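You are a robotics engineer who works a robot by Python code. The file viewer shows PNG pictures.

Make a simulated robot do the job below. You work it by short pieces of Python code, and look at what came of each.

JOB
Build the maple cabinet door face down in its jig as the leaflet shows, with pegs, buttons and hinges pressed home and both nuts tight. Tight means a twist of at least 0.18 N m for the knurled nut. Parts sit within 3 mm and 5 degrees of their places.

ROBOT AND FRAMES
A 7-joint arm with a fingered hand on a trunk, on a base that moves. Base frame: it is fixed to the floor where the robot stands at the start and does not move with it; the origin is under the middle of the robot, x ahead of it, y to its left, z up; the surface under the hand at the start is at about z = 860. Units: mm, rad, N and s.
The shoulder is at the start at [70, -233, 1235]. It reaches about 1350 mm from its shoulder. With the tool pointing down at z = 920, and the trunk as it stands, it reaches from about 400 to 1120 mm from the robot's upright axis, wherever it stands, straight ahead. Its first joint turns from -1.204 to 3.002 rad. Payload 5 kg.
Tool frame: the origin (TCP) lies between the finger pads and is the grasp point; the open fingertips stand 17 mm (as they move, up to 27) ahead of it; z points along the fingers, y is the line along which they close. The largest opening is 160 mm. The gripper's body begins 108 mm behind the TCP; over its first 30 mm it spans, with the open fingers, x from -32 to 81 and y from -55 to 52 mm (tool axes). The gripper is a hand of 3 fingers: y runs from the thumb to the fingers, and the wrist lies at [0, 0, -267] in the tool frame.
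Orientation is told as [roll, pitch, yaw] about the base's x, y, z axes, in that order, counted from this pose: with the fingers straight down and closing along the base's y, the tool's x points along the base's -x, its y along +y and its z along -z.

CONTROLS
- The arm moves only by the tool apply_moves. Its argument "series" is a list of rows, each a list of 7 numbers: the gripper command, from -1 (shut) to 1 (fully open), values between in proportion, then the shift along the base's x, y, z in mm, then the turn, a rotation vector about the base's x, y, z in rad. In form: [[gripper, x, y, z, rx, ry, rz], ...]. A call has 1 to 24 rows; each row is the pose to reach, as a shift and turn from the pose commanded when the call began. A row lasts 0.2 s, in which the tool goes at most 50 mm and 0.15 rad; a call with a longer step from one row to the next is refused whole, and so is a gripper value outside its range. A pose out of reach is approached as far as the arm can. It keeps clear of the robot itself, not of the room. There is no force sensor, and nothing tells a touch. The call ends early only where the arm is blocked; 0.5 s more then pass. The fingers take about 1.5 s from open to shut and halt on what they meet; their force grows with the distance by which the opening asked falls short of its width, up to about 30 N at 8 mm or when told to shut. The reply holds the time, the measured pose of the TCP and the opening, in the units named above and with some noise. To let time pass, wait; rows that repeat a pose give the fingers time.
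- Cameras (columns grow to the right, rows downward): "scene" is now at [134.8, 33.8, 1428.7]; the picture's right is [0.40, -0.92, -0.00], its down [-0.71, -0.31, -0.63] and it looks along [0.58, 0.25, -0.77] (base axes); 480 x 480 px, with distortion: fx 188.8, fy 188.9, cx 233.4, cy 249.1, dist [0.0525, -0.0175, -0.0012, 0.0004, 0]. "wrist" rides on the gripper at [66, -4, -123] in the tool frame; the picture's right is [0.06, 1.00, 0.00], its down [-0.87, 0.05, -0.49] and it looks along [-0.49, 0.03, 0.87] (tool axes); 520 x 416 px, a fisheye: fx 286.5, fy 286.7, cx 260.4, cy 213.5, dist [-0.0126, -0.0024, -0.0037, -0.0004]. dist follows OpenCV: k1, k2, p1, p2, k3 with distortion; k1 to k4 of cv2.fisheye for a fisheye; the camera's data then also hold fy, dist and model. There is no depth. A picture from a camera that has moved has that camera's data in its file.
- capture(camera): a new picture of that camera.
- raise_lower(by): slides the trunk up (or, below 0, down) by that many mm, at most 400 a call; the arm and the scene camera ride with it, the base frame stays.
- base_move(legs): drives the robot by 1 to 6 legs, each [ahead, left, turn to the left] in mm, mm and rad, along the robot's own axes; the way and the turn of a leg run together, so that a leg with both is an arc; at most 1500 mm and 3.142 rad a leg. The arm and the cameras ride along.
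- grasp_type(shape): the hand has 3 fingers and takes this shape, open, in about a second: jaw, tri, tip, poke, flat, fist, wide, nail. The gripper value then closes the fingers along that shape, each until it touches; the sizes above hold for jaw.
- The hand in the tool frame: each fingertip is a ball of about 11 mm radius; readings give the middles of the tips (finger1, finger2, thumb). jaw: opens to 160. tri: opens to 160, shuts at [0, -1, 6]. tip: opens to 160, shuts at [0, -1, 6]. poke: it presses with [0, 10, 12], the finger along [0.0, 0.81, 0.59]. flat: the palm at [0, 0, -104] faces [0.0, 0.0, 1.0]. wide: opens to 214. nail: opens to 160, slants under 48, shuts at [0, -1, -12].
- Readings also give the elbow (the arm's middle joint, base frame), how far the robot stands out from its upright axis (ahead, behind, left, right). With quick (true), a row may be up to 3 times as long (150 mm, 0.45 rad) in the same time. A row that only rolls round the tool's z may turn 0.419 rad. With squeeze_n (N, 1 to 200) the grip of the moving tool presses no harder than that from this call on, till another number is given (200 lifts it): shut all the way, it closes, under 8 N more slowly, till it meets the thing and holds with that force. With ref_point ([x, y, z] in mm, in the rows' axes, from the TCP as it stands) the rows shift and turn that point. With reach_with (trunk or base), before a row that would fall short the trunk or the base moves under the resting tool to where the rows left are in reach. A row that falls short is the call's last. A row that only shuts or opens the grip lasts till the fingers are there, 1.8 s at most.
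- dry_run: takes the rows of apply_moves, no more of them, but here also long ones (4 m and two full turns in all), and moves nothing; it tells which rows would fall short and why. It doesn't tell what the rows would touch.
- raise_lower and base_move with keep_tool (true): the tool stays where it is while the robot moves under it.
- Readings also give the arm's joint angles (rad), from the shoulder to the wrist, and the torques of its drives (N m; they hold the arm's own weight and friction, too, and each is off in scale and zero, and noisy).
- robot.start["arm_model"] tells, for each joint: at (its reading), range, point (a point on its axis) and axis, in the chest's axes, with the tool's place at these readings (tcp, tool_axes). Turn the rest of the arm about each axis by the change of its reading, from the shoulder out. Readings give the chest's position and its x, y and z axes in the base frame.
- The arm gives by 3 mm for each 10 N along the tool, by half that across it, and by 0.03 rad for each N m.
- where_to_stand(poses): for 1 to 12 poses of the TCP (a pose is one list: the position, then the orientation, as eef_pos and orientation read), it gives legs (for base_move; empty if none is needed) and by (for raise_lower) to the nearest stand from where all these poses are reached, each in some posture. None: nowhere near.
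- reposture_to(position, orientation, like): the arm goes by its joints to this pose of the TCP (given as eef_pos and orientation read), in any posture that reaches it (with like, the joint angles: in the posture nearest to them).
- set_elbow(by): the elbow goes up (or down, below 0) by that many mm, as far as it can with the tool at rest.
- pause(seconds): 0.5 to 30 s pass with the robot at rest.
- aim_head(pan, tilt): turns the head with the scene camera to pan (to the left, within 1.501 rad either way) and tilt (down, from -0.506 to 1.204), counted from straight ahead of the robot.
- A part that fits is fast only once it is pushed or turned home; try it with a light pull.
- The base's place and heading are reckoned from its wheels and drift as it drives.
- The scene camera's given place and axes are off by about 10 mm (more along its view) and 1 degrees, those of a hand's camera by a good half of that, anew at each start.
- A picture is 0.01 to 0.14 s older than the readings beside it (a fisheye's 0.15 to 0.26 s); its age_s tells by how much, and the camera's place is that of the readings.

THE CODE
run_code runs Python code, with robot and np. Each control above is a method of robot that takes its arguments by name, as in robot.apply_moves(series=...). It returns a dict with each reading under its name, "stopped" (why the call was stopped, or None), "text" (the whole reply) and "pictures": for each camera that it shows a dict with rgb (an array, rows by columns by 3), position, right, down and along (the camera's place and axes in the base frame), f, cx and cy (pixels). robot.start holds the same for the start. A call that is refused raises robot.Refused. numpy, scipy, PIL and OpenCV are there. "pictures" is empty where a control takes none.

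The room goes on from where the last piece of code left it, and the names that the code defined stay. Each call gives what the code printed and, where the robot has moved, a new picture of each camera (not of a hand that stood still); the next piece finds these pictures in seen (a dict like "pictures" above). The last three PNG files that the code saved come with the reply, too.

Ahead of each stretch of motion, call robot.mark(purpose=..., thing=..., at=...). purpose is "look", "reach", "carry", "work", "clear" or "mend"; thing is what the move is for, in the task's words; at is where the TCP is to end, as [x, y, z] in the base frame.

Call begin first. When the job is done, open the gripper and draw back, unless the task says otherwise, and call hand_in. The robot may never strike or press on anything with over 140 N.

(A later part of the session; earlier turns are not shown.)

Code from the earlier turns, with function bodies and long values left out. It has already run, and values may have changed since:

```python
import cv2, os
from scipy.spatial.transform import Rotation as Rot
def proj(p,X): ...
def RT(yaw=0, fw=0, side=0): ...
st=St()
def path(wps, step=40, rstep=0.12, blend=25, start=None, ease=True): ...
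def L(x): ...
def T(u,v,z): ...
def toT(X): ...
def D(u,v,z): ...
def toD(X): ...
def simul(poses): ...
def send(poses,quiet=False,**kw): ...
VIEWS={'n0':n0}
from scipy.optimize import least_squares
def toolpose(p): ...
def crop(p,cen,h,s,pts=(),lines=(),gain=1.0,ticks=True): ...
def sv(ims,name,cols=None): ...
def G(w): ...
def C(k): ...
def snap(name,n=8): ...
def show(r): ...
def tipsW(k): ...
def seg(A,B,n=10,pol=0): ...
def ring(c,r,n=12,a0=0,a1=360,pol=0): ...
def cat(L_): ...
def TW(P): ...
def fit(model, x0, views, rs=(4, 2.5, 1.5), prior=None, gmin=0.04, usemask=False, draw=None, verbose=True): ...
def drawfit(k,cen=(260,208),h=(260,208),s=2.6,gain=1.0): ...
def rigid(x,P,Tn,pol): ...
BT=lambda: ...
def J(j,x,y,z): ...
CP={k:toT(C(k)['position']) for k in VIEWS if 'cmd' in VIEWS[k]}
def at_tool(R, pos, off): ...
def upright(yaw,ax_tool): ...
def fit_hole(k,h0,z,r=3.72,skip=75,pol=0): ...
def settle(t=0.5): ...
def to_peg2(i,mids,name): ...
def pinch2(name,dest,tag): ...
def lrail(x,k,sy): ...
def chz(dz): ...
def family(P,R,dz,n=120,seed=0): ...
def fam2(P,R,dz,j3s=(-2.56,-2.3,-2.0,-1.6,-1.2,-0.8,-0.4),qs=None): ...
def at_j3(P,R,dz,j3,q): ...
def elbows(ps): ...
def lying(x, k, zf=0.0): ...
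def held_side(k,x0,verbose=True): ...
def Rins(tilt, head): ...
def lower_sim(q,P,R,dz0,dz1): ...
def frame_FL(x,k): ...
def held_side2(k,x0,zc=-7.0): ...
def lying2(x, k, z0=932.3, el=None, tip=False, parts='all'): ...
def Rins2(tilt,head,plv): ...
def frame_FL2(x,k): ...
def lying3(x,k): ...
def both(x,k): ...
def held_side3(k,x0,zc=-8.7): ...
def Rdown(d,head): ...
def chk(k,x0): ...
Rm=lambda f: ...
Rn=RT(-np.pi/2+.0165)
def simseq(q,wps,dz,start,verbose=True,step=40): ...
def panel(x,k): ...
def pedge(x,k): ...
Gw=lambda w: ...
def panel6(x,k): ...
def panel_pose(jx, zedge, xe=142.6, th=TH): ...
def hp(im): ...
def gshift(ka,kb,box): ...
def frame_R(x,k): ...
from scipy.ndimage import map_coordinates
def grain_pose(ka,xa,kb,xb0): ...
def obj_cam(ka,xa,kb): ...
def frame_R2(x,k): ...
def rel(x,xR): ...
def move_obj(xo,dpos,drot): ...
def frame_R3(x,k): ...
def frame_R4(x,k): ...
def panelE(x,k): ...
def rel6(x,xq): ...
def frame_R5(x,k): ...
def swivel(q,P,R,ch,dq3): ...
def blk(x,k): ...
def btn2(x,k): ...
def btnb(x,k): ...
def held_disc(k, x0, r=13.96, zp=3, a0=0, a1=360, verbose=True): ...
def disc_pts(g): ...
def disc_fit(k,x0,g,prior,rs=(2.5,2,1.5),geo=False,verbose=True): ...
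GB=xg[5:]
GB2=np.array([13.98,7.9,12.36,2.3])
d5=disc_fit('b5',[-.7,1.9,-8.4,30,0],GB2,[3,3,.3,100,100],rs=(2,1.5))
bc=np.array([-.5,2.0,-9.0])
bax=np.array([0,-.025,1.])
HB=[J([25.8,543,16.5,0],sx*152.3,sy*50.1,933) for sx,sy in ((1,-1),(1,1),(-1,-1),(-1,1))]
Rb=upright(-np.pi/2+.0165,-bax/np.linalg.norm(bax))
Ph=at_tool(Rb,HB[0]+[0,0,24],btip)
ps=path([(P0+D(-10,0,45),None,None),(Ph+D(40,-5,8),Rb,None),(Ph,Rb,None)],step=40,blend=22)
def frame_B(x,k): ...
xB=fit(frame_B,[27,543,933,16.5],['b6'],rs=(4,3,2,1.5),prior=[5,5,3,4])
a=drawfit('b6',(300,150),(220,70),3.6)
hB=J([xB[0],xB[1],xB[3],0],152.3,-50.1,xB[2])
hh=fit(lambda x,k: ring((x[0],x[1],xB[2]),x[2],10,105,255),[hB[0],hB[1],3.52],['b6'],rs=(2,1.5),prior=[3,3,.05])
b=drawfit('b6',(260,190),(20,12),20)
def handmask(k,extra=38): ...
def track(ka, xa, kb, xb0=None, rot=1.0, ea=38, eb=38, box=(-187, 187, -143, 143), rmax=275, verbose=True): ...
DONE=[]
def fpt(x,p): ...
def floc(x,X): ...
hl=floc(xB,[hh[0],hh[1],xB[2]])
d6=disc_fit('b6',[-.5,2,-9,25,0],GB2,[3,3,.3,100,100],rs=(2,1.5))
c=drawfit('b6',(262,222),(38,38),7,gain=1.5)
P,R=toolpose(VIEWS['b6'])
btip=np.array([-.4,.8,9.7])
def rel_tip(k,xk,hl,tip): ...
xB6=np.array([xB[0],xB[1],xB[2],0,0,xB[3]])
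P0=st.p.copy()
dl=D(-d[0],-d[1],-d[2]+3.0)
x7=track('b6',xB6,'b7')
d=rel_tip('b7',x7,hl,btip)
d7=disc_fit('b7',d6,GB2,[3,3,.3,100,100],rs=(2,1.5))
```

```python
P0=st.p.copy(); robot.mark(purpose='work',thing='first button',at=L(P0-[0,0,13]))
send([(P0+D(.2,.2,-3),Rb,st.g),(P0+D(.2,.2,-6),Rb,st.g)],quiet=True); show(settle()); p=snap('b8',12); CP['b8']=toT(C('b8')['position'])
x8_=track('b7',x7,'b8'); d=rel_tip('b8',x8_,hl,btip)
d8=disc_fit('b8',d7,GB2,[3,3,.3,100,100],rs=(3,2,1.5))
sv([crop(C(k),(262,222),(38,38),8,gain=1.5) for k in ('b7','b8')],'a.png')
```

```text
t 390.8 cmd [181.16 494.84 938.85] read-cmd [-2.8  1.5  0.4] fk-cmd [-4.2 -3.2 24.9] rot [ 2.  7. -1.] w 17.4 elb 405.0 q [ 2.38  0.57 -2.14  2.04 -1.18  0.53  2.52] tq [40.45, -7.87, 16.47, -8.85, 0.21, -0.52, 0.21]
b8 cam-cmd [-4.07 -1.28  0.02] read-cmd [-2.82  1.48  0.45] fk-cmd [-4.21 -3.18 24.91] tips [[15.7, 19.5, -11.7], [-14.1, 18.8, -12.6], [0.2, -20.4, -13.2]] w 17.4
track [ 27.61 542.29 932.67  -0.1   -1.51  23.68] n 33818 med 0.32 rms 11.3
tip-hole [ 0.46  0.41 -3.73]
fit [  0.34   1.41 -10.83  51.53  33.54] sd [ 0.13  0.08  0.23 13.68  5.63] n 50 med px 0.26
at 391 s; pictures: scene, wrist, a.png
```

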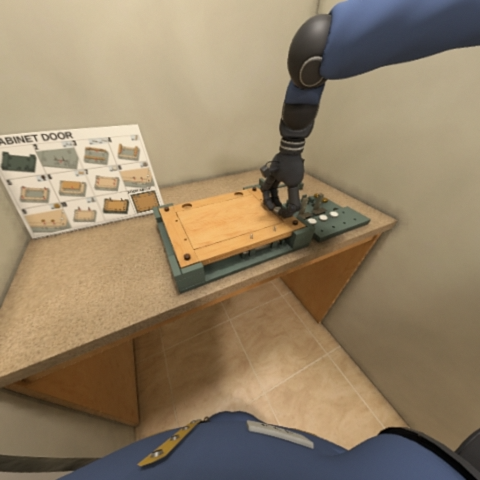

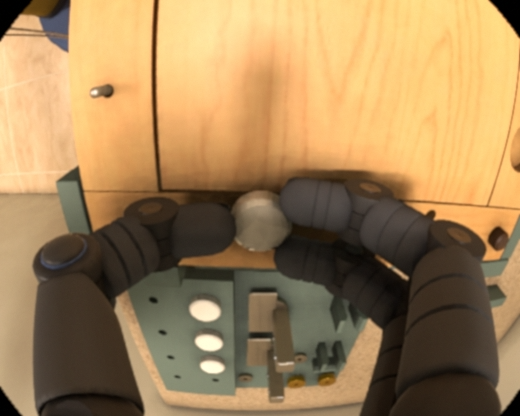

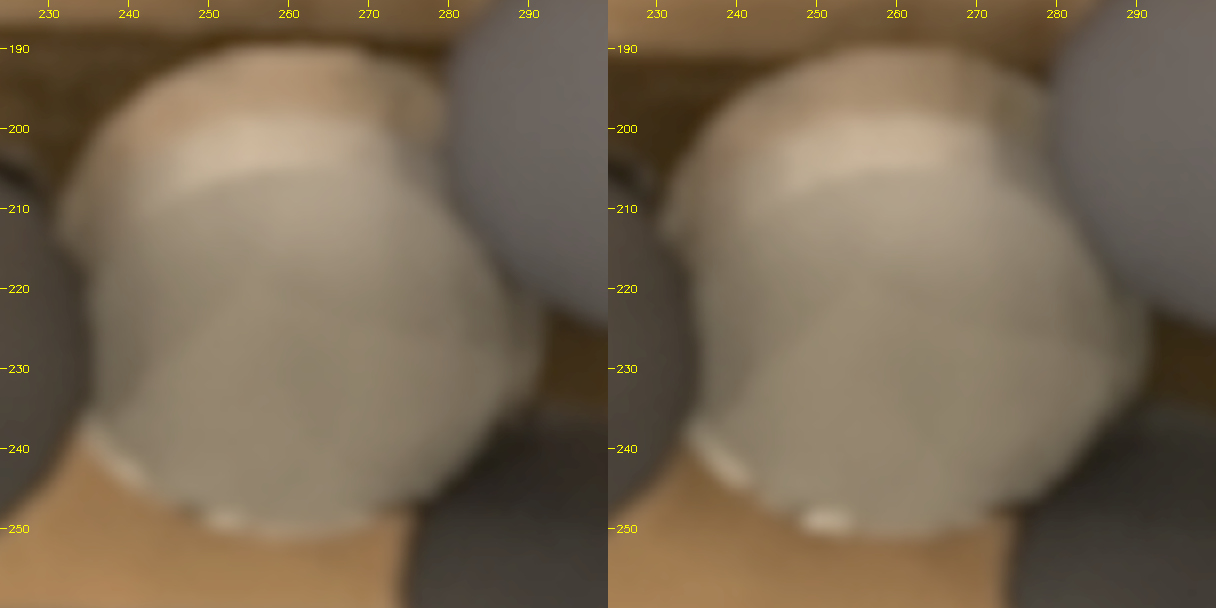

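```python
P0=st.p.copy()
send([(P0+D(-.2,-.2,-3.5),Rb,st.g),(P0+D(-.3,-.3,-7),Rb,st.g)],quiet=True); show(settle()); p=snap('b9',12); CP['b9']=toT(C('b9')['position'])
x9_=track('b8',x8_,'b9'); d=rel_tip('b9',x9_,hl,btip)
d9=disc_fit('b9',d8,GB2,[3,3,.3,100,100],rs=(3,2,1.5))
sv([crop(C(k),(262,222),(38,38),8,gain=1.5) for k in ('b8','b9')],'a.png')
```

```text
t 391.9 cmd [180.86 494.54 931.85] read-cmd [-2.9 -0.4 -0.4] fk-cmd [-4.4 -2.1 25.9] rot [-1.  4. -1.] w 17.7 elb 405.0 q [ 2.37  0.57 -2.14  2.04 -1.18  0.52  2.52] tq [40.65, -7.39, 15.65, -8.28, -0.13, -0.36, 0.2]
b9 cam-cmd [-3.13 -0.56  0.73] read-cmd [-2.88 -0.43 -0.35] fk-cmd [-4.41 -2.08 25.87] tips [[15.7, 19.5, -11.7], [-14.1, 18.8, -12.6], [0.2, -20.4, -13.2]] w 17.7
track [ 27.72 542.41 931.82  -1.01  -2.92  22.65] n 31706 med 0.32 rms 11.96
tip-hole [  0.11   0.14 -10.15]
fit [-0.27  1.49 -9.41 58.05 10.37] sd [ 0.19  0.07  0.33 13.43  6.23] n 54 med px 0.27
at 392 s; pictures: scene, wrist, a.png
```

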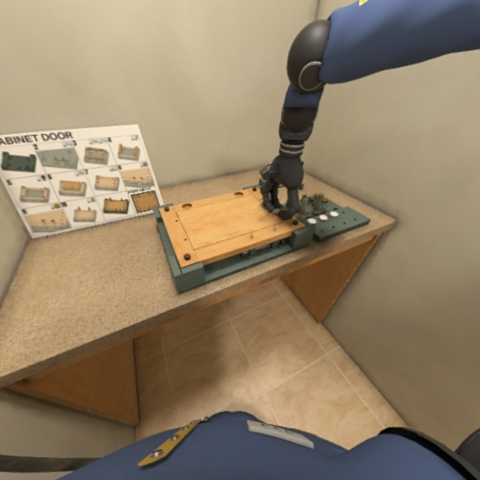

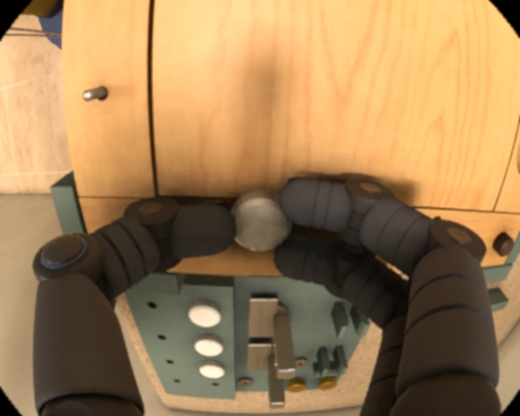

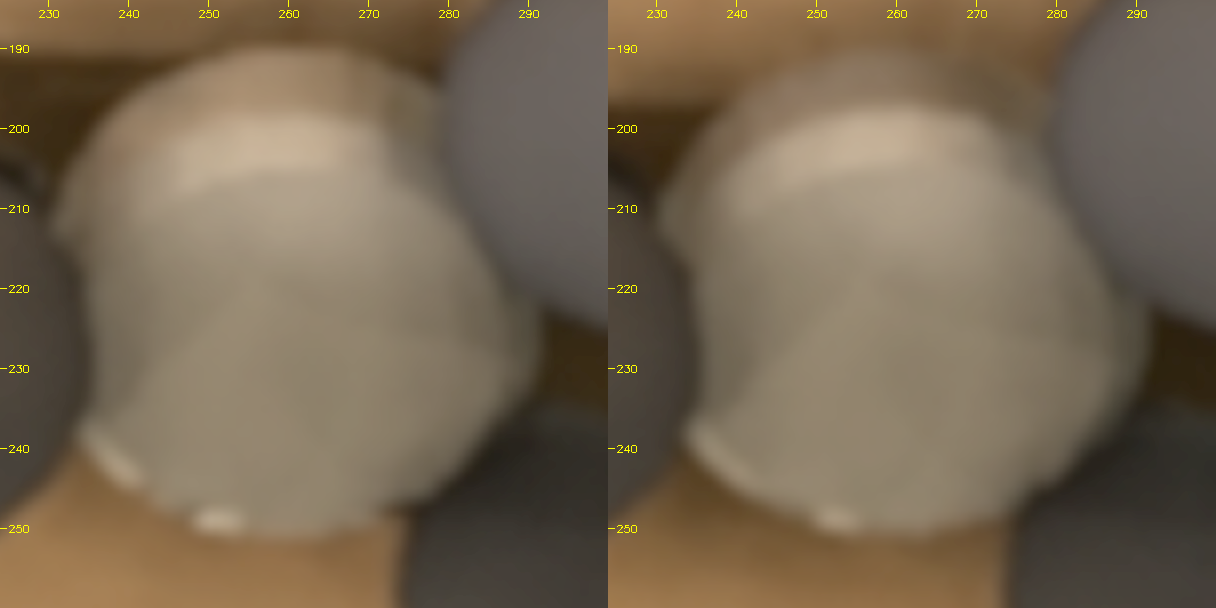

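```python
def press_btn(xy,zwood,tag,h=10.5,give=9.5,R=None,w=27,rise=15):
    R=st.R if R is None else R; th=np.array([0,-(w+21.6)/2-1.2,-12.9])
    Pt=T(xy[0],xy[1],zwood+h+12.1)-R@th; P0=st.p.copy()
    ps=[(P0+[0,0,1.5],st.R,G(w)),(P0+[0,0,9],R,G(w)),(np.r_[P0[:2]*.75+Pt[:2]*.25,Pt[2]+4.5],R,G(w)),(np.r_[P0[:2]*.25+Pt[:2]*.75,Pt[2]+5],R,G(w)),(Pt+[0,0,3],R,G(w))]
    ps+=[(Pt-[0,0,d],R,G(w)) for d in (1,5.5,give)]
    send(ps,squeeze_n=200,quiet=True); show(settle()); p=snap(tag); CP[tag]=toT(C(tag)['position'])
hx=fpt(x9_,hl); print(hx)
DONE.append((152.3,-50.1,22))
press_btn(hx[:2],932.7,'b10',R=Rn)
x10_=track('b9',x9_,'b10',xb0=x9_-[0,0,7.5,0,0,0]); print('thumb-hole',tipsW('b10')[2]-fpt(x10_,hl))
sv([crop(C('b10'),(225,215),(50,50),7,gain=1.5)],'a.png')
```

```text
[181.08 495.45 932.32]
t 394.3 cmd [180.66 520.94 932.9 ] read-cmd [-1.8 -1.   7.5] fk-cmd [-2.9 -3.  32. ] rot [-12.   4.   0.] w 27.8 elb 385.0 q [ 2.35  0.52 -2.15  1.95 -1.2   0.57  2.47] tq [30.89, -8.54, 10.11, -4.55, 1.6, -0.8, 0.2]
b10 cam-cmd [-3.11 -1.79  7.07] read-cmd [-1.78 -0.95  7.5 ] fk-cmd [-2.95 -2.96 31.96] tips [[14.6, 23.5, -12.1], [-14.6, 23.5, -11.5], [-0.2, -24.8, -15.0]] w 27.8
track [ 26.94 543.49 925.94   0.78  -3.26  23.38] n 29390 med 0.6 rms 11.43
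thumb-hole [ 0.99 -0.31 21.79]
at 394 s; pictures: scene, wrist, a.png
```

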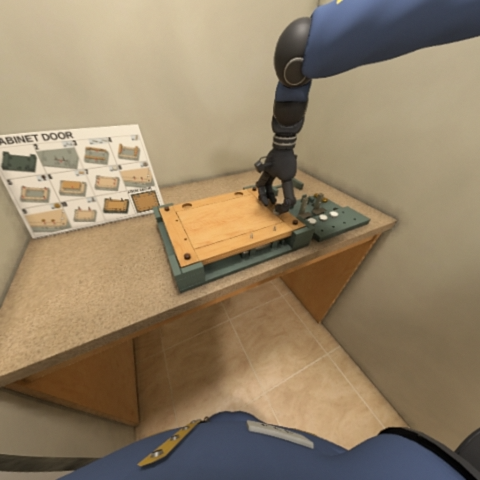

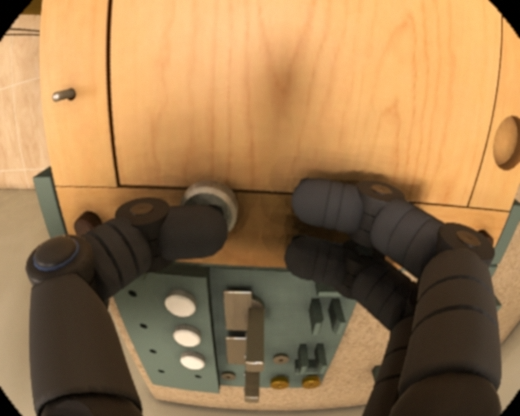

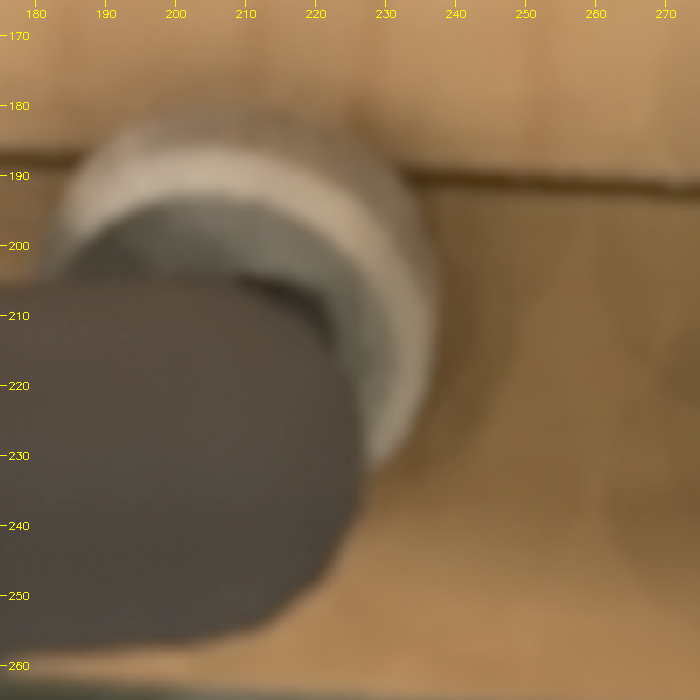

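```python
def to_btn(xy,yaw,mids,name,tag,zc=879.3):
    Rq=RT(np.radians(yaw)); Pb=at_tool(Rq,(xy[0],xy[1],zc),(0,2.3,0))
    P0=st.p.copy()
    robot.mark(purpose='clear',thing='button',at=L(P0+[0,0,28]))
    send([(P0+[0,0,10],st.R,G(28)),(P0+[0,0,28],st.R,G(30))],quiet=True,squeeze_n=200)
    robot.mark(purpose='reach',thing=name,at=L(Pb))
    ps=path(mids+[(np.r_[Pb[:2],962],Rq,G(30)),(Pb+[0,0,14],Rq,G(30))],step=42,rstep=.14,blend=22)+[(Pb+[0,0,4],Rq,G(29)),(Pb,Rq,G(28))]
    print(len(ps),simul(ps))
    send(ps,quiet=True); show(settle()); p=snap(tag); CP[tag]=toT(C(tag)['position'])
    d=disc_fit(tag,[0,2.3,-9.57,0,0],GB,[4,4,.3,.1,.1],rs=(6,4,3,2,1.5)); print('tips over block',(tipsW(tag)[:,2]-(toT(st.p)[2]-d[2]-8.2)).round(1))
    return Rq,d
Rq,dq=to_btn((408.6,460.2),-118,[(T(230,505,975),None,None)],'second button','c10')
sv([drawfit('c10',(262,222),(80,70),5,gain=1.5)],'a.png')
```

```text
11 (array([ 2.35,  0.8 , -2.34,  1.87, -1.27,  0.44,  2.56]), np.float64(488.07911729691074), np.float64(0.013775282574298171))
t 398.1 cmd [407.52 458.17 879.3 ] read-cmd [-1.7  0.3  1. ] fk-cmd [-4.8 -2.  26.5] rot [-0.  4.  2.] w 28.8 elb 483.0 q [ 2.36  0.8  -2.34  1.87 -1.27  0.45  2.56] tq [37.1, -16.93, 16.5, -5.61, 0.46, 0.1, 0.17]
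c10 cam-cmd [-3.98 -1.04 -0.02] read-cmd [-1.75  0.3   1.  ] fk-cmd [-4.8  -2.02 26.49] tips [[14.9, 25.2, -12.2], [-15.4, 24.7, -11.6], [0.0, -26.7, -13.5]] w 28.8
fit [  0.93   0.93 -10.     0.    -0.  ] sd [0.13 0.05 0.24 0.1  0.1 ] n 48 med px 0.15
tips over block [10.4  9.7 11.7]
at 398 s; pictures: scene, wrist, a.png
```

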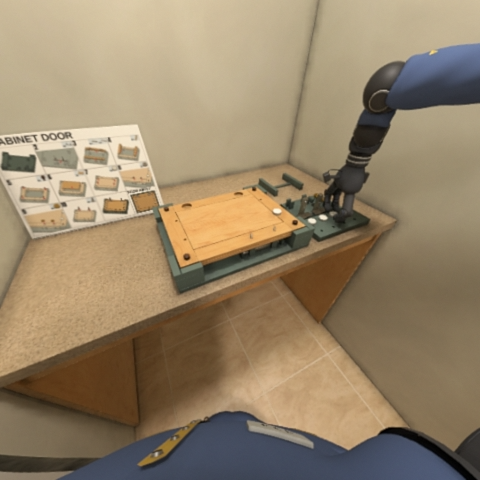

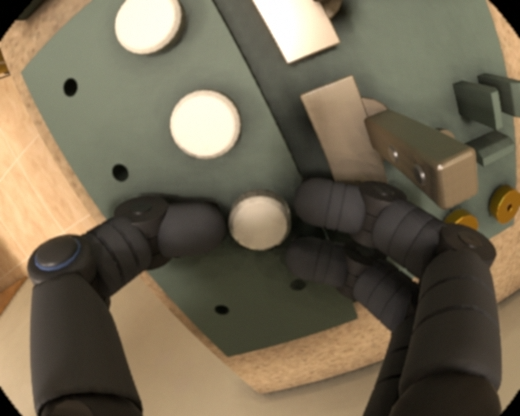

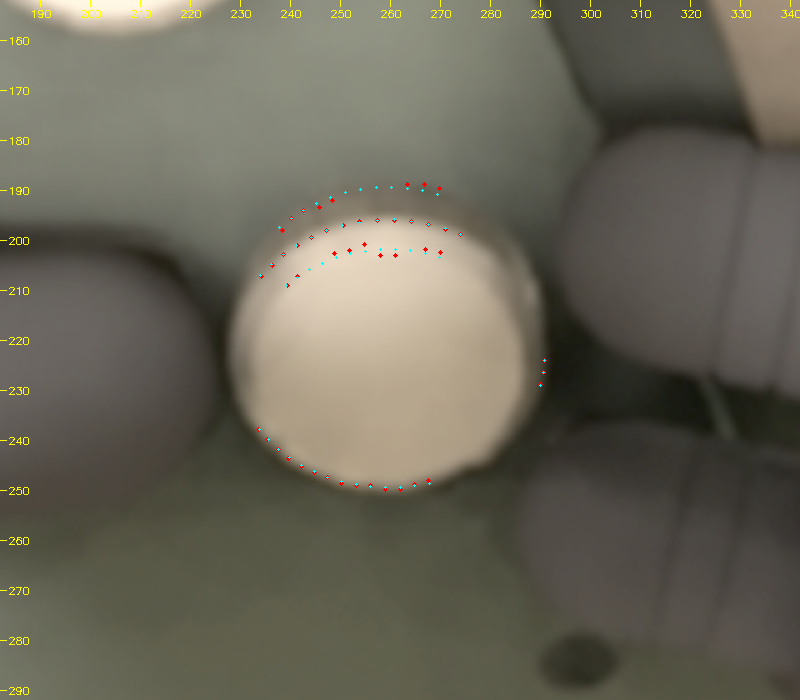

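```python
def pinch_btn(d,name,dest,tag):
    x_at=d[0]+(d[2]+9.57)*0.58; P1=st.p+st.R@np.array([x_at+.4,d[1]-2.2,0]); R=st.R.copy()
    send([(P1,R,G(15))]*3,squeeze_n=10,quiet=True)
    robot.mark(purpose='carry',thing=name,at=L(T(*dest)))
    send([(P1+[0,0,z],R,G(15)) for z in (4,11,19,29,40)],quiet=True); show(settle()); p=snap(tag,16)
    return disc_fit(tag,[-.5,2.0,-9.4,30,0],GB2,[3,3,.3,100,100],rs=(4,3,2,1.5))
d5b=pinch_btn(dq,'second button',HB[1],'c11'); print('first was',d5)
sv([drawfit('c11',(262,222),(38,38),10,gain=1.5),crop(C('b5'),(262,222),(38,38),10,gain=1.5)],'a.png')
```

```text
t 401.2 cmd [405.97 457.56 919.3 ] read-cmd [-1.9 -0.2 -0.4] fk-cmd [-4.9 -2.5 25.1] rot [-0.  4.  2.] w 17.5 elb 477.0 q [ 2.4   0.79 -2.33  1.85 -1.31  0.5   2.54] tq [40.51, -17.67, 17.54, -6.92, -0.05, 0.25, 0.16]
c11 cam-cmd [-3.99 -0.21 -1.19] read-cmd [-1.86 -0.2  -0.4 ] fk-cmd [-4.86 -2.55 25.07] tips [[14.5, 19.2, -11.4], [-14.8, 19.4, -10.9], [-0.3, -20.4, -14.4]] w 17.5
fit [ -0.13   2.14 -10.16  75.7   15.98] sd [ 0.19  0.07  0.33 13.49  6.67] n 49 med px 0.2
first was [ -0.03   2.07 -10.14  57.21  14.68]
at 401 s; pictures: scene, wrist, a.png
```

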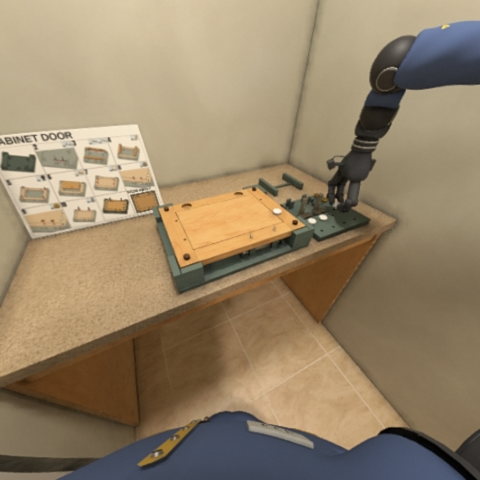

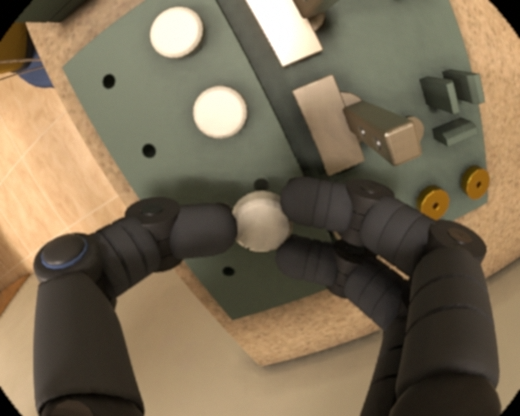

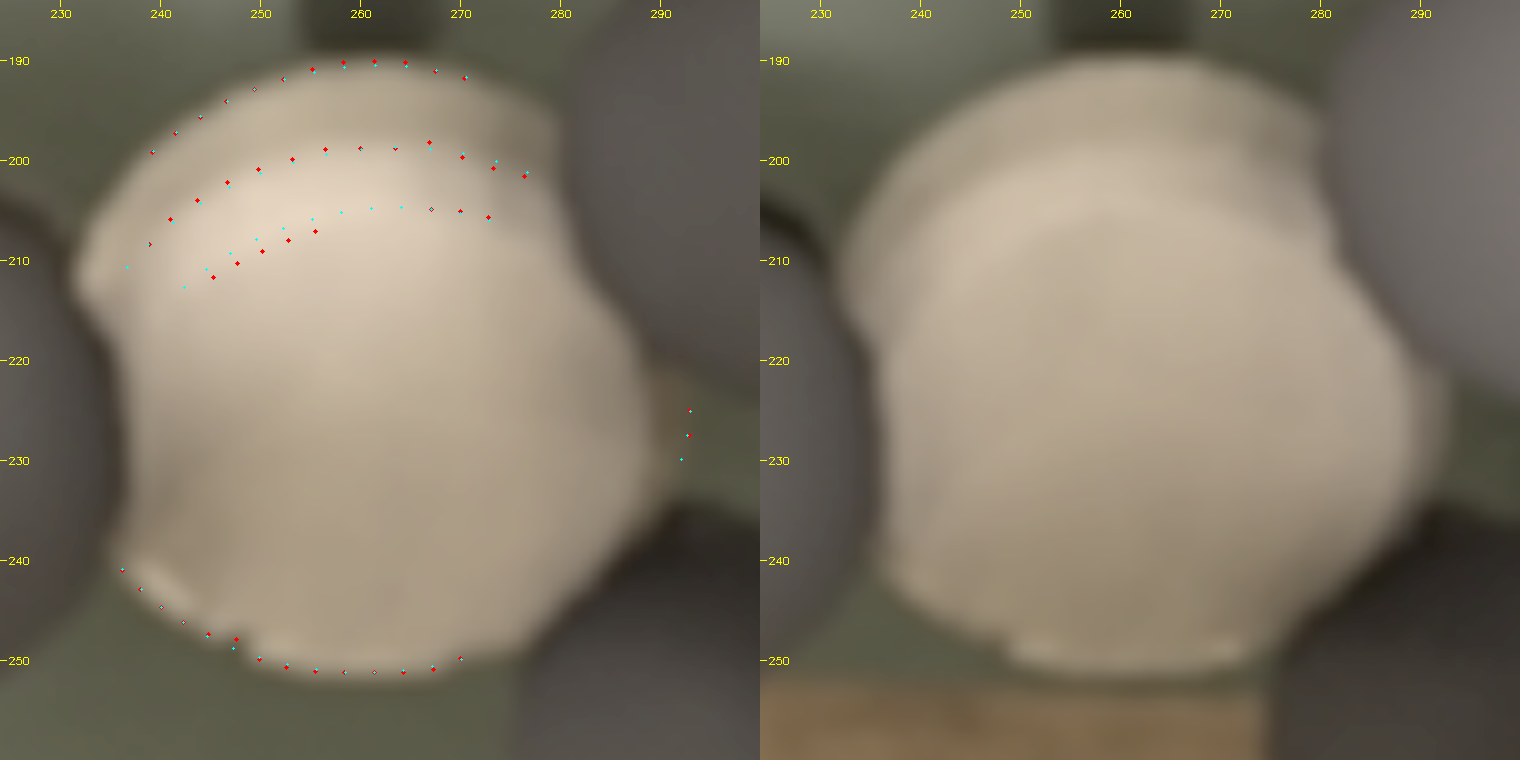

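```python
def hover_btn(i,yaw,tilt,mids,tag,step=42):
    ax=np.array([0,-tilt*1e-3,1.]); ax/=np.linalg.norm(ax); Rb=upright(np.radians(yaw),-ax)
    Ph=at_tool(Rb,HB[i]+[2,0,27],btip)
    ps=path([(p_,R_,None) for p_,R_ in mids]+[(Ph,Rb,None)],step=step,rstep=.14,blend=22); print(len(ps),simul(ps))
    send(ps,quiet=True); show(settle()); p=snap(tag,12); CP[tag]=toT(C(tag)['position']); return Rb
P0=st.p.copy()
Rb=hover_btn(1,-89,40,[(P0+[0,0,45],None),(T(330,490,985),None),(T(215,580,980),RT(np.radians(-89)))],'c12')
def frame_B2(x,k):
    S=[ring((99.8,122.5,0),17.35,20),ring((152.3,50.1,0),3.52,8,100,260),seg((40,-145.47,0),(130,-145.47,0),10),seg((30,145.47,0),(135,145.47,0),12),seg((144.4,104,0),(144.4,142,0),0+1)]
    return rigid([x[0],x[1],x[2],0,0,x[3]],*cat(S[:4]))
xB=fit(frame_B2,[27.5,543,932.6,20],['c12'],rs=(4,3,2,1.5),prior=[5,5,3,4]); a=drawfit('c12',(260,150),(250,70),3.2)
xB6=track('b6',np.array([27.89,542.56,932.17,0,0,23.32]),'c12',xb0=[xB[0],xB[1],xB[2],0,0,xB[3]])
hB=J([xB[0],xB[1],xB[3],0],152.3,50.1,xB[2]); print(hB,fpt(xB6,(152.3,50.1,0)))
zz=fpt(xB6,(152.3,50.1,0))[2]
hh=fit(lambda x,k: ring((x[0],x[1],zz),x[2],12,90,270),[hB[0],hB[1],3.52],['c12'],rs=(2,1.5),prior=[3,3,.05]); b=drawfit('c12',(260,188),(20,12),20)
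hl=floc(xB6,[hh[0],hh[1],zz]); print('hole local',hl)
d6b=disc_fit('c12',d5b,GB2,[3,3,.3,100,100],rs=(2,1.5)); c=drawfit('c12',(262,222),(38,38),7,gain=1.5)
sv([a,np.hstack([b,c[:480]])],'a.png',cols=1)
```

```text
9 (array([ 2.34,  0.43, -2.14,  1.78, -1.2 ,  0.6 ,  2.4 ]), np.float64(475.24961551873196), np.float64(0.0029512262871402755))
t 404.0 cmd [178.87 594.41 969.66] read-cmd [-3.5  0.3  1.2] fk-cmd [-4.4 -3.5 27.7] rot [1. 1. 4.] w 17.5 elb 356.0 q [ 2.34  0.43 -2.13  1.78 -1.2   0.59  2.4 ] tq [45.54, -3.02, 16.78, -8.21, 0.11, 0.09, 0.25]
c12 cam-cmd [-5.09 -0.36  1.6 ] read-cmd [-3.52  0.26  1.24] fk-cmd [-4.37 -3.45 27.74] tips [[14.5, 19.2, -11.4], [-14.8, 19.4, -10.9], [-0.3, -20.4, -14.4]] w 17.5
fit [ 28.89 541.23 932.32  26.62] sd [0.15 0.18 0.19 1.34] n 40 med px 0.17
track [ 28.8  542.22 931.42   3.54   2.78  21.44] n 34379 med 0.91 rms 9.41
[179.8  595.37 932.32] [179.99 595.58 931.18]
fit [180.41 595.46   3.53] sd [0.1  0.08 0.05] n 12 med px 0.04
hole local [152.72  49.97   0.  ]
fit [ -0.12   1.95 -10.3   70.02  22.78] sd [ 0.16  0.07  0.27 13.69  6.9 ] n 48 med px 0.3
at 404 s; pictures: scene, wrist, a.png
```

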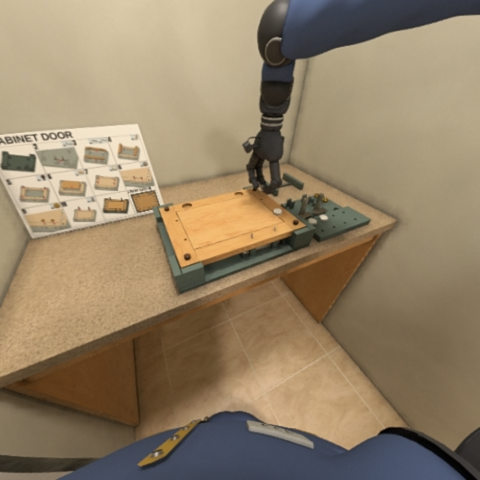

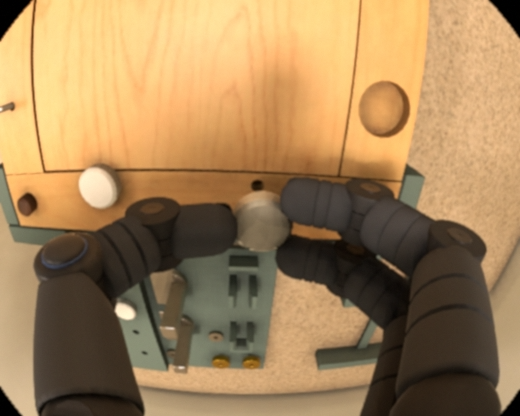

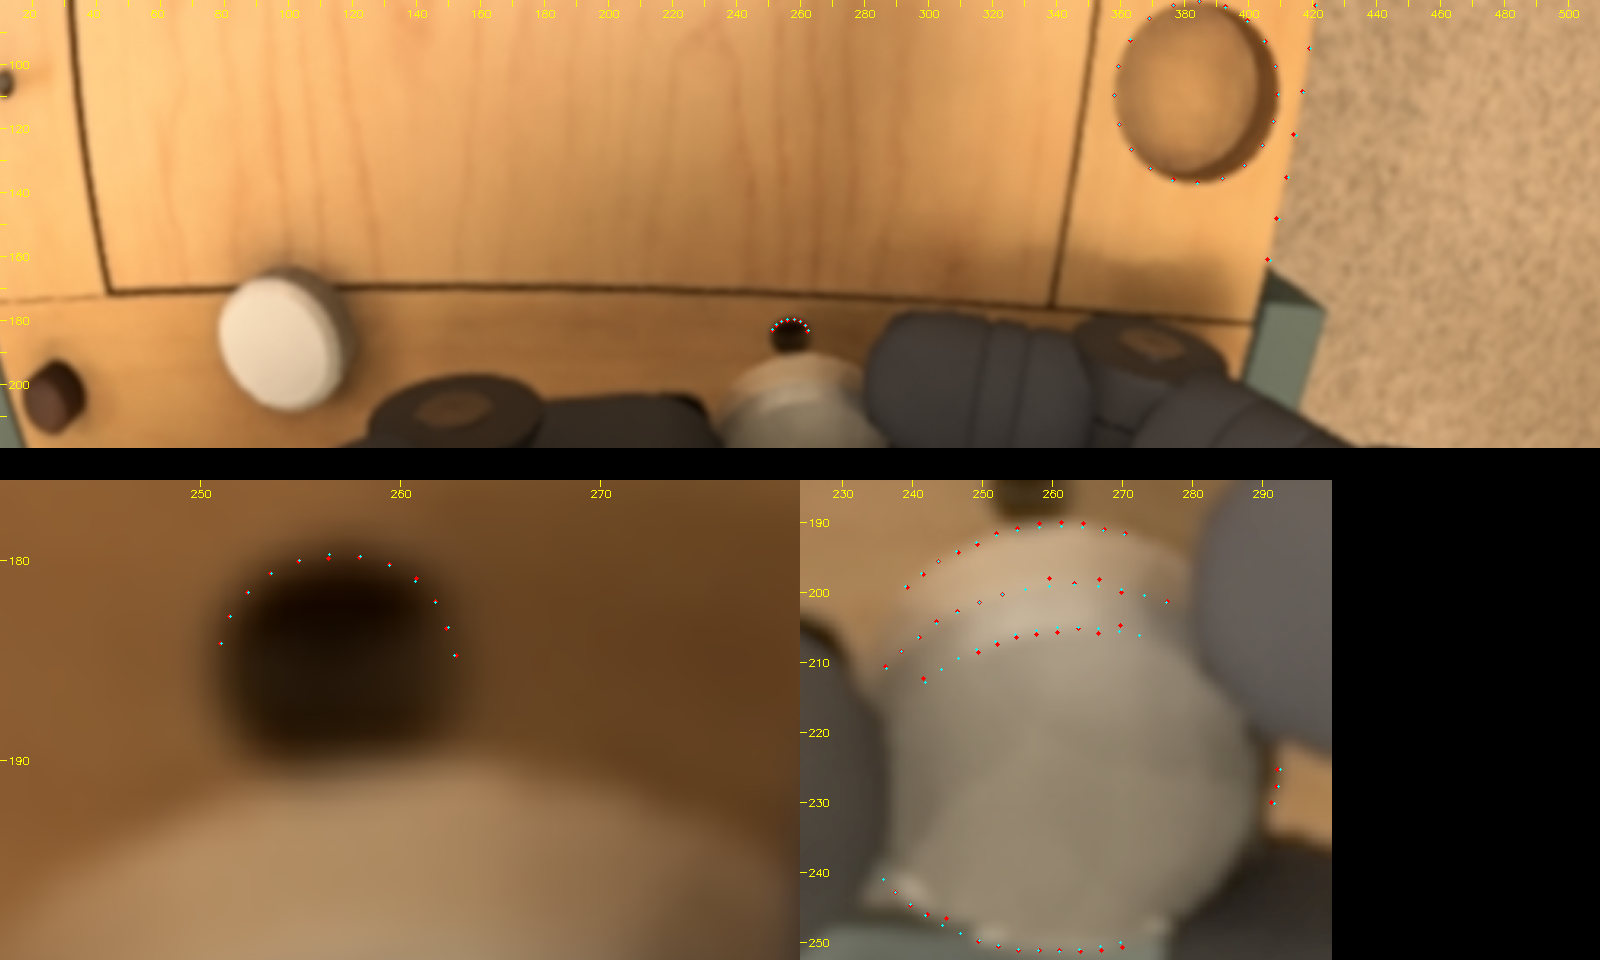

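```python
def tip_from(d): return np.array([d[0]+(d[2]+10.14)*.58-.42+(d[4]-18)*1e-3*8,d[1]-(d[3]-30)*1e-3*19,9.7])
print(tip_from(d6),tip_from(d6b),tip_from(d7))
btip=tip_from(d6b)
def down_btn(kref,xref,tag,zleft=2.5):
    d=rel_tip(kref,xref,hl,btip); P0=st.p.copy(); R=st.R.copy(); dl=D(-d[0],-d[1],-d[2]+zleft)
    send([(P0+dl*[1,1,.4],R,st.g),(P0+dl*[1,1,.8],R,st.g),(P0+dl,R,st.g)],quiet=True); show(settle()); p=snap(tag,12); CP[tag]=toT(C(tag)['position'])
    x=track(kref,xref,tag); return x,rel_tip(tag,x,hl,btip)
x7,d=down_btn('c12',xB6,'c13')
d7b=disc_fit('c13',d6b,GB2,[3,3,.3,100,100],rs=(2,1.5)); print(tip_from(d7b))
```

```text
[-0.4   0.81  9.7 ] [-0.6   1.19  9.7 ] [-0.35  1.07  9.7 ]
tip-hole [-0.98  0.55 28.84]
t 405.5 cmd [179.86 593.86 943.32] read-cmd [-4.9  0.7 -0. ] fk-cmd [-5.4 -3.9 26.7] rot [1. 1. 4.] w 17.5 elb 364.0 q [ 2.31  0.44 -2.14  1.81 -1.18  0.55  2.42] tq [46.66, -3.4, 16.48, -8.03, 0.08, 0.12, 0.19]
c13 cam-cmd [-4.32  0.14  0.51] read-cmd [-4.85  0.72 -0.02] fk-cmd [-5.39 -3.88 26.66] tips [[14.5, 19.2, -11.4], [-14.8, 19.0, -11.7], [0.2, -21.6, -12.7]] w 17.5
track [ 28.69 543.05 932.6    3.11   0.56  21.87] n 32900 med 0.42 rms 8.6
tip-hole [ 0.13 -0.89  1.  ]
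fit [  0.09   1.53 -10.35  40.06   6.03] sd [ 0.12  0.06  0.22 12.15  5.66] n 50 med px 0.21
[-0.54  1.34  9.7 ]
at 405 s; pictures: scene, wrist
```

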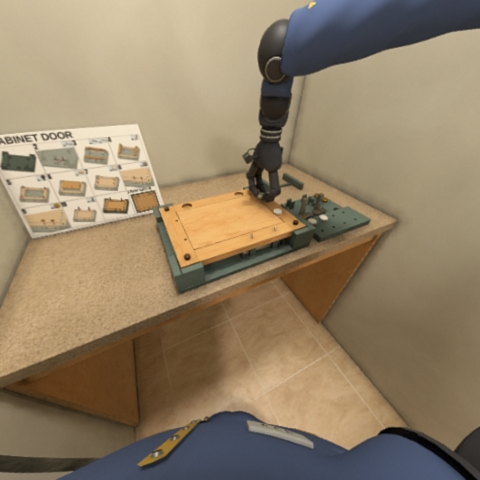

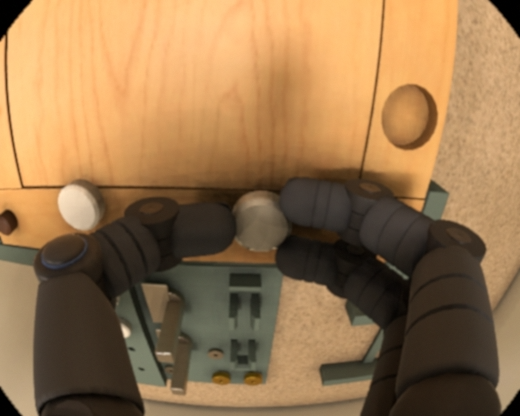

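```python
def enter_btn(kref,xref,d,dprev,tag,name):
    P0=st.p.copy(); R=st.R.copy(); robot.mark(purpose='work',thing=name,at=L(P0-[0,0,d[2]+10.2]))
    c=D(-d[0],-d[1],0)
    send([(P0+c-[0,0,max(d[2]-.5,.3)],R,st.g),(P0+c-[0,0,d[2]+2],R,st.g),(P0+c-[0,0,d[2]+4.2],R,st.g)],quiet=True); show(settle()); p=snap(tag,12); CP[tag]=toT(C(tag)['position'])
    x=track(kref,xref,tag); d=rel_tip(tag,x,hl,btip)
    dd=disc_fit(tag,dprev,GB2,[3,3,.3,100,100],rs=(3,2,1.5)); return x,d,dd
x8_,d,d8b=enter_btn('c13',x7,d+[0,.15,0],d7b,'c14','second button')
sv([crop(C(k),(262,222),(38,38),8,gain=1.5) for k in ('c12','c13','c14')],'a.png')
```

```text
t 406.7 cmd [179.72 594.6  938.12] read-cmd [-3.3  0.4  1.4] fk-cmd [-4.2 -2.9 27.7] rot [1. 1. 4.] w 17.6 elb 364.0 q [ 2.3   0.44 -2.14  1.81 -1.18  0.55  2.42] tq [45.0, -3.92, 15.94, -8.62, 0.26, -0.29, 0.15]
c14 cam-cmd [-5.14 -0.65  0.85] read-cmd [-3.29  0.43  1.38] fk-cmd [-4.17 -2.87 27.68] tips [[14.7, 17.7, -12.5], [-14.8, 19.0, -11.7], [0.2, -21.6, -12.7]] w 17.6
track [ 28.68 542.54 931.28   2.27  -0.56  21.73] n 30684 med 0.29 rms 8.17
tip-hole [ 0.01  0.38 -3.  ]
fit [  0.01   1.34 -10.42  26.17   2.08] sd [ 0.13  0.08  0.24 14.18  6.63] n 50 med px 0.29
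at 407 s; pictures: scene, wrist, a.png
```

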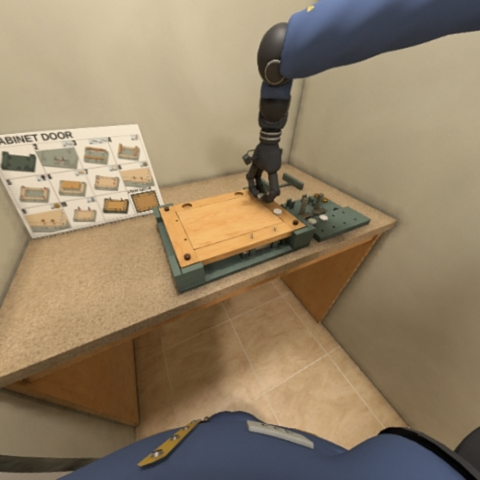

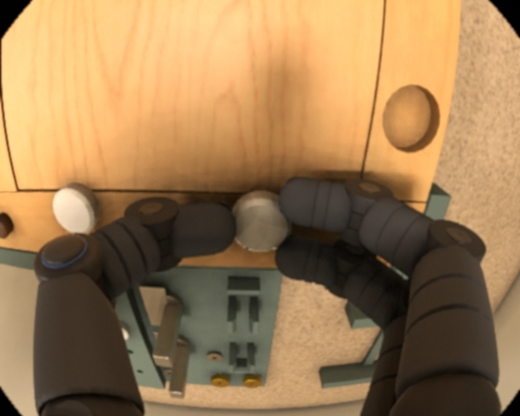

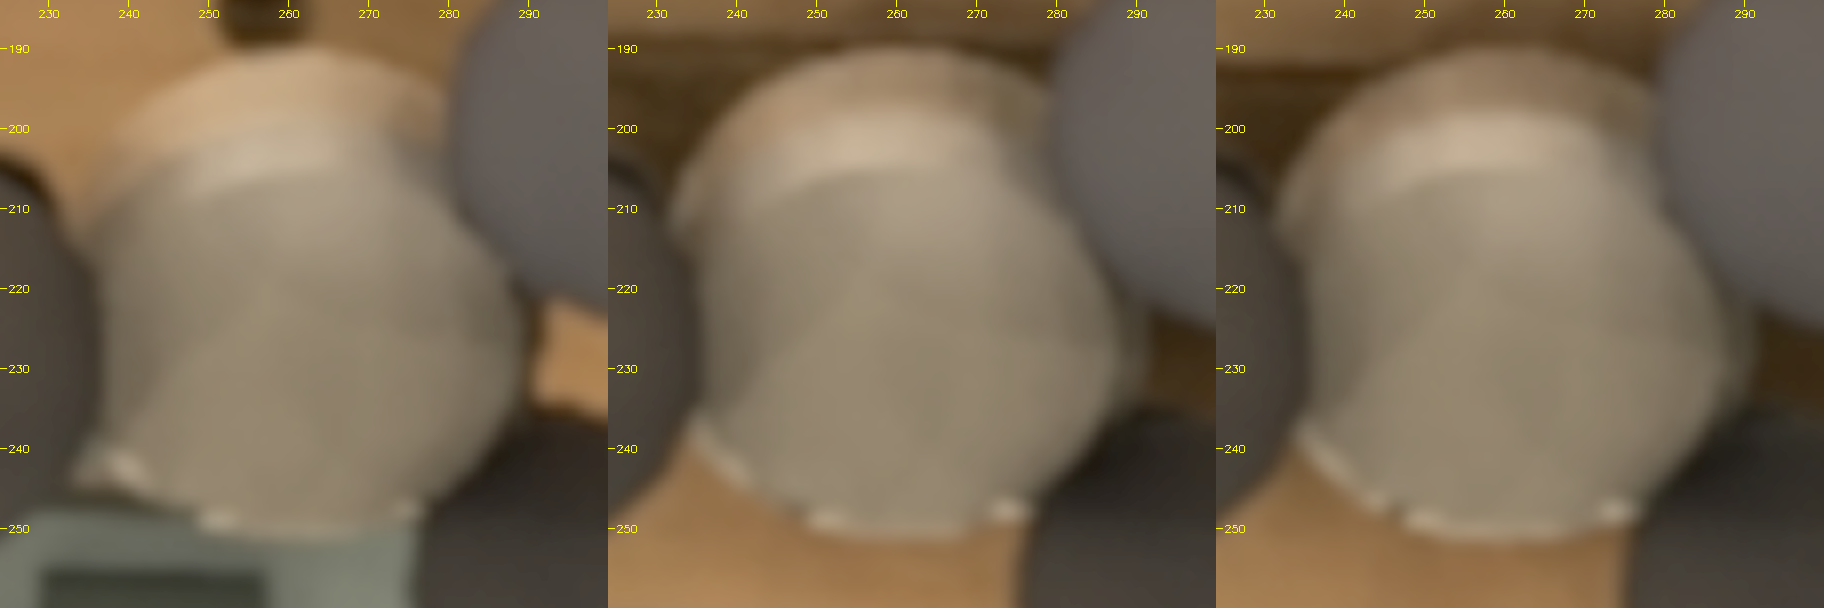

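```python
def push_btn(kref,xref,d,tag):
    P0=st.p.copy(); R=st.R.copy(); z=10.4+d[2]
    send([(P0+D(-d[0]*.5,-d[1]*.5,-z*.5),R,st.g),(P0+D(-d[0]*.7,-d[1]*.7,-z),R,st.g)],quiet=True); show(settle()); p=snap(tag,8); CP[tag]=toT(C(tag)['position'])
    x=track(kref,xref,tag); return x,rel_tip(tag,x,hl,btip)
x9_,d=push_btn('c14',x8_,d,'c15')
d9b=disc_fit('c15',d8b,GB2,[3,3,.3,100,100],rs=(3,2,1.5))
sv([crop(C(k),(262,222),(38,38),8,gain=1.5) for k in ('c14','c15')],'a.png')
```

```text
t 408.1 cmd [179.71 594.34 930.72] read-cmd [-3.5  0.1  1.5] fk-cmd [-5.5 -3.5 27.6] rot [-4. -1.  5.] w 18.0 elb 366.0 q [ 2.3   0.44 -2.15  1.81 -1.16  0.55  2.43] tq [43.67, -3.89, 13.95, -7.34, -0.1, -0.19, 0.24]
c15 cam-cmd [-4.95 -0.93  1.55] read-cmd [-3.48  0.13  1.48] fk-cmd [-5.47 -3.54 27.61] tips [[14.8, 18.6, -12.3], [-14.8, 19.0, -11.7], [0.2, -21.4, -13.2]] w 18.0
track [ 28.74 542.42 930.97   1.95  -2.15  23.44] n 28586 med 0.31 rms 7.3
tip-hole [  0.05  -0.06 -10.33]
fit [ -0.18   2.08 -10.25  59.41   9.02] sd [ 0.15  0.07  0.25 13.22  6.13] n 54 med px 0.29
at 408 s; pictures: scene, wrist, a.png
```

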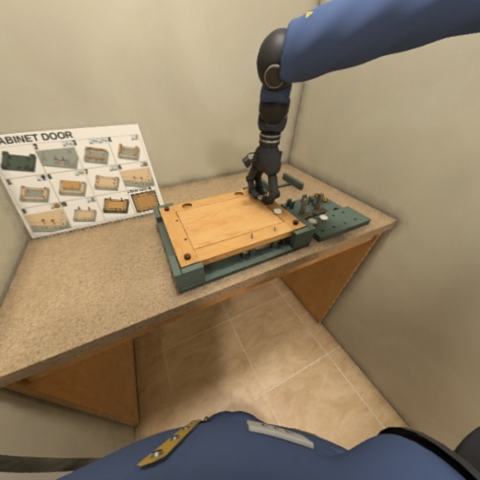

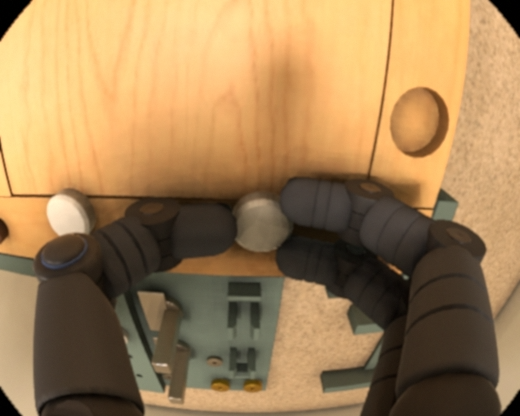

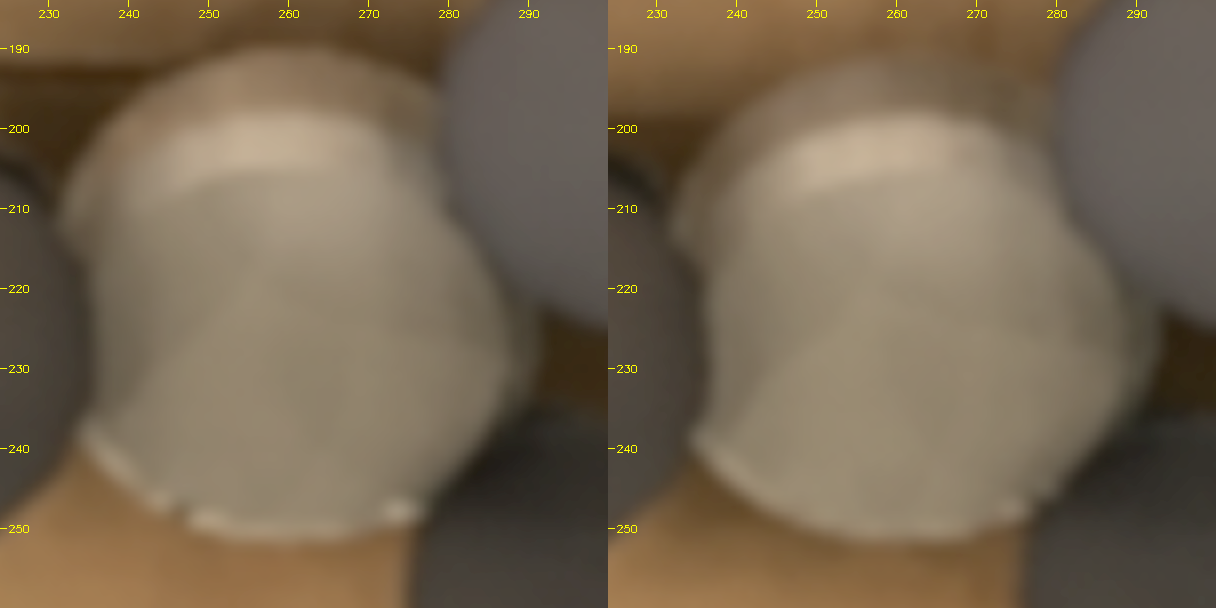

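```python
hx=fpt(x9_,hl); DONE.append((152.3,50.1,22))
press_btn(hx[:2],932.0,'c16',R=Rn,give=10)
x10_=track('c15',x9_,'c16',xb0=x9_-[0,0,7,0,0,0]); print('thumb-hole',tipsW('c16')[2]-fpt(x10_,hl))
def btn_height(k,x,loc,a0=0,a1=360):
    c=fpt(x,(loc[0],loc[1],0)); CP[k]=toT(C(k)['position'])
    r=fit(lambda y,k: ring((y[0],y[1],y[2]),13.98,30,a0,a1),[c[0],c[1],c[2]+8.2],[k],rs=(2.5,2,1.5),prior=[.15,.15,3],verbose=False); print(k,loc,'rim height',(r[2]-c[2]).round(2),(r[:2]-c[:2]).round(2)); return r
btn_height('c12',xB6,(152.3,-50.3)); a=drawfit('c12',(100,187),(35,35),8)
sv([a,crop(C('c16'),(215,215),(40,40),7,gain=1.5)],'a.png')
```

```text
t 410.6 cmd [179.82 621.45 931.7 ] read-cmd [-3.4 -0.6  8.9] fk-cmd [-3.3 -3.1 32.8] rot [-10.   4.   4.] w 28.8 elb 336.0 q [ 2.28  0.37 -2.17  1.69 -1.2   0.62  2.36] tq [34.47, -4.74, 9.7, -4.9, 1.31, -0.88, 0.18]
c16 cam-cmd [-4.52 -0.86  9.35] read-cmd [-3.36 -0.64  8.9 ] fk-cmd [-3.33 -3.11 32.78] tips [[15.0, 23.5, -11.9], [-15.7, 24.1, -12.1], [-0.2, -25.2, -14.9]] w 28.8
track [ 27.98 543.07 924.79   1.85  -1.69  22.38] n 25424 med 0.57 rms 6.77
thumb-hole [ 1.06 -0.04 21.69]
c12 (152.3, -50.3) rim height 8.75 [0.1  0.09]
at 411 s; pictures: scene, wrist, a.png
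```

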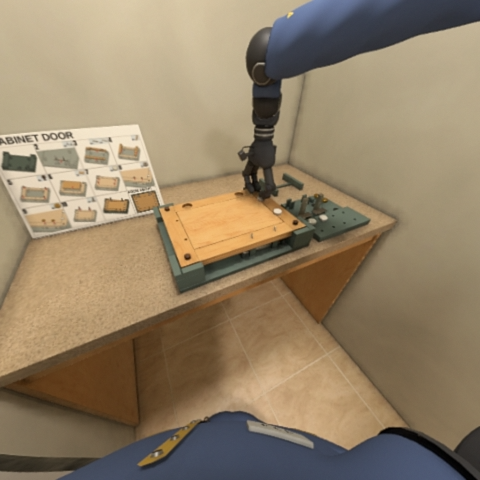

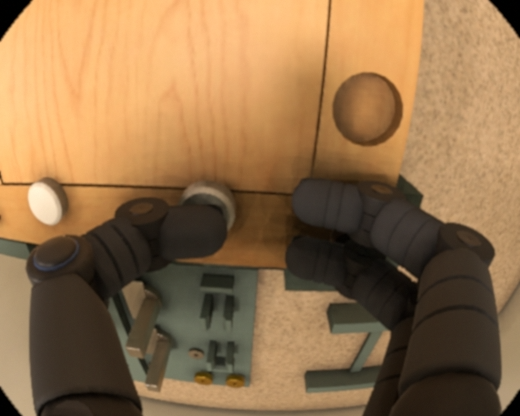

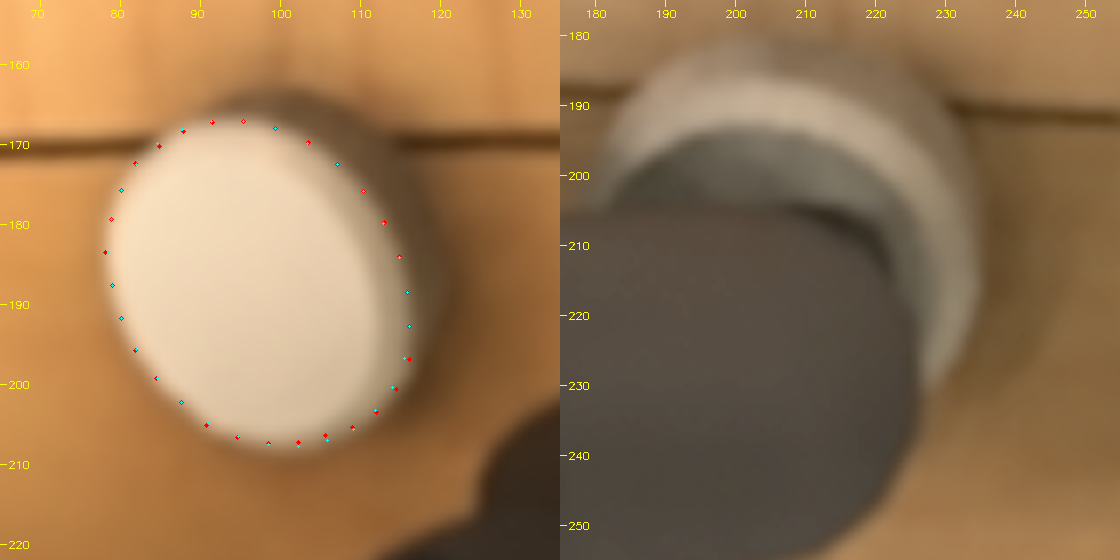

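```python
Rq,dq=to_btn((307.3,458.2),-33,[(T(235,550,980),RT(np.radians(-62)),None)],'third button','d10')
sv([drawfit('d10',(262,222),(80,70),5,gain=1.5)],'a.png')
```

```text
12 (array([ 2.44,  0.67, -2.42,  2.02, -1.09,  0.48,  1.33]), np.float64(441.62730169747283), np.float64(0.014835632223913679))
t 414.8 cmd [309.23 456.95 879.3 ] read-cmd [-3.9  1.3  2.1] fk-cmd [-4.2 -1.2 27.3] rot [-2.  4.  4.] w 28.8 elb 463.0 q [ 2.37  0.73 -2.29  2.01 -1.21  0.45  1.31] tq [37.19, -12.78, 14.2, -5.59, -0.63, 0.02, 0.23]
d10 cam-cmd [-3.91 -0.42  2.07] read-cmd [-3.91  1.31  2.1 ] fk-cmd [-4.15 -1.23 27.33] tips [[14.7, 23.6, -11.5], [-15.2, 25.1, -11.1], [-0.4, -25.4, -13.0]] w 28.8
fit [ 0.66  1.15 -9.72  0.    0.01] sd [0.13 0.06 0.21 0.1  0.1 ] n 52 med px 0.29
tips over block [10.1  9.6 11.4]
at 415 s; pictures: scene, wrist, a.png
```

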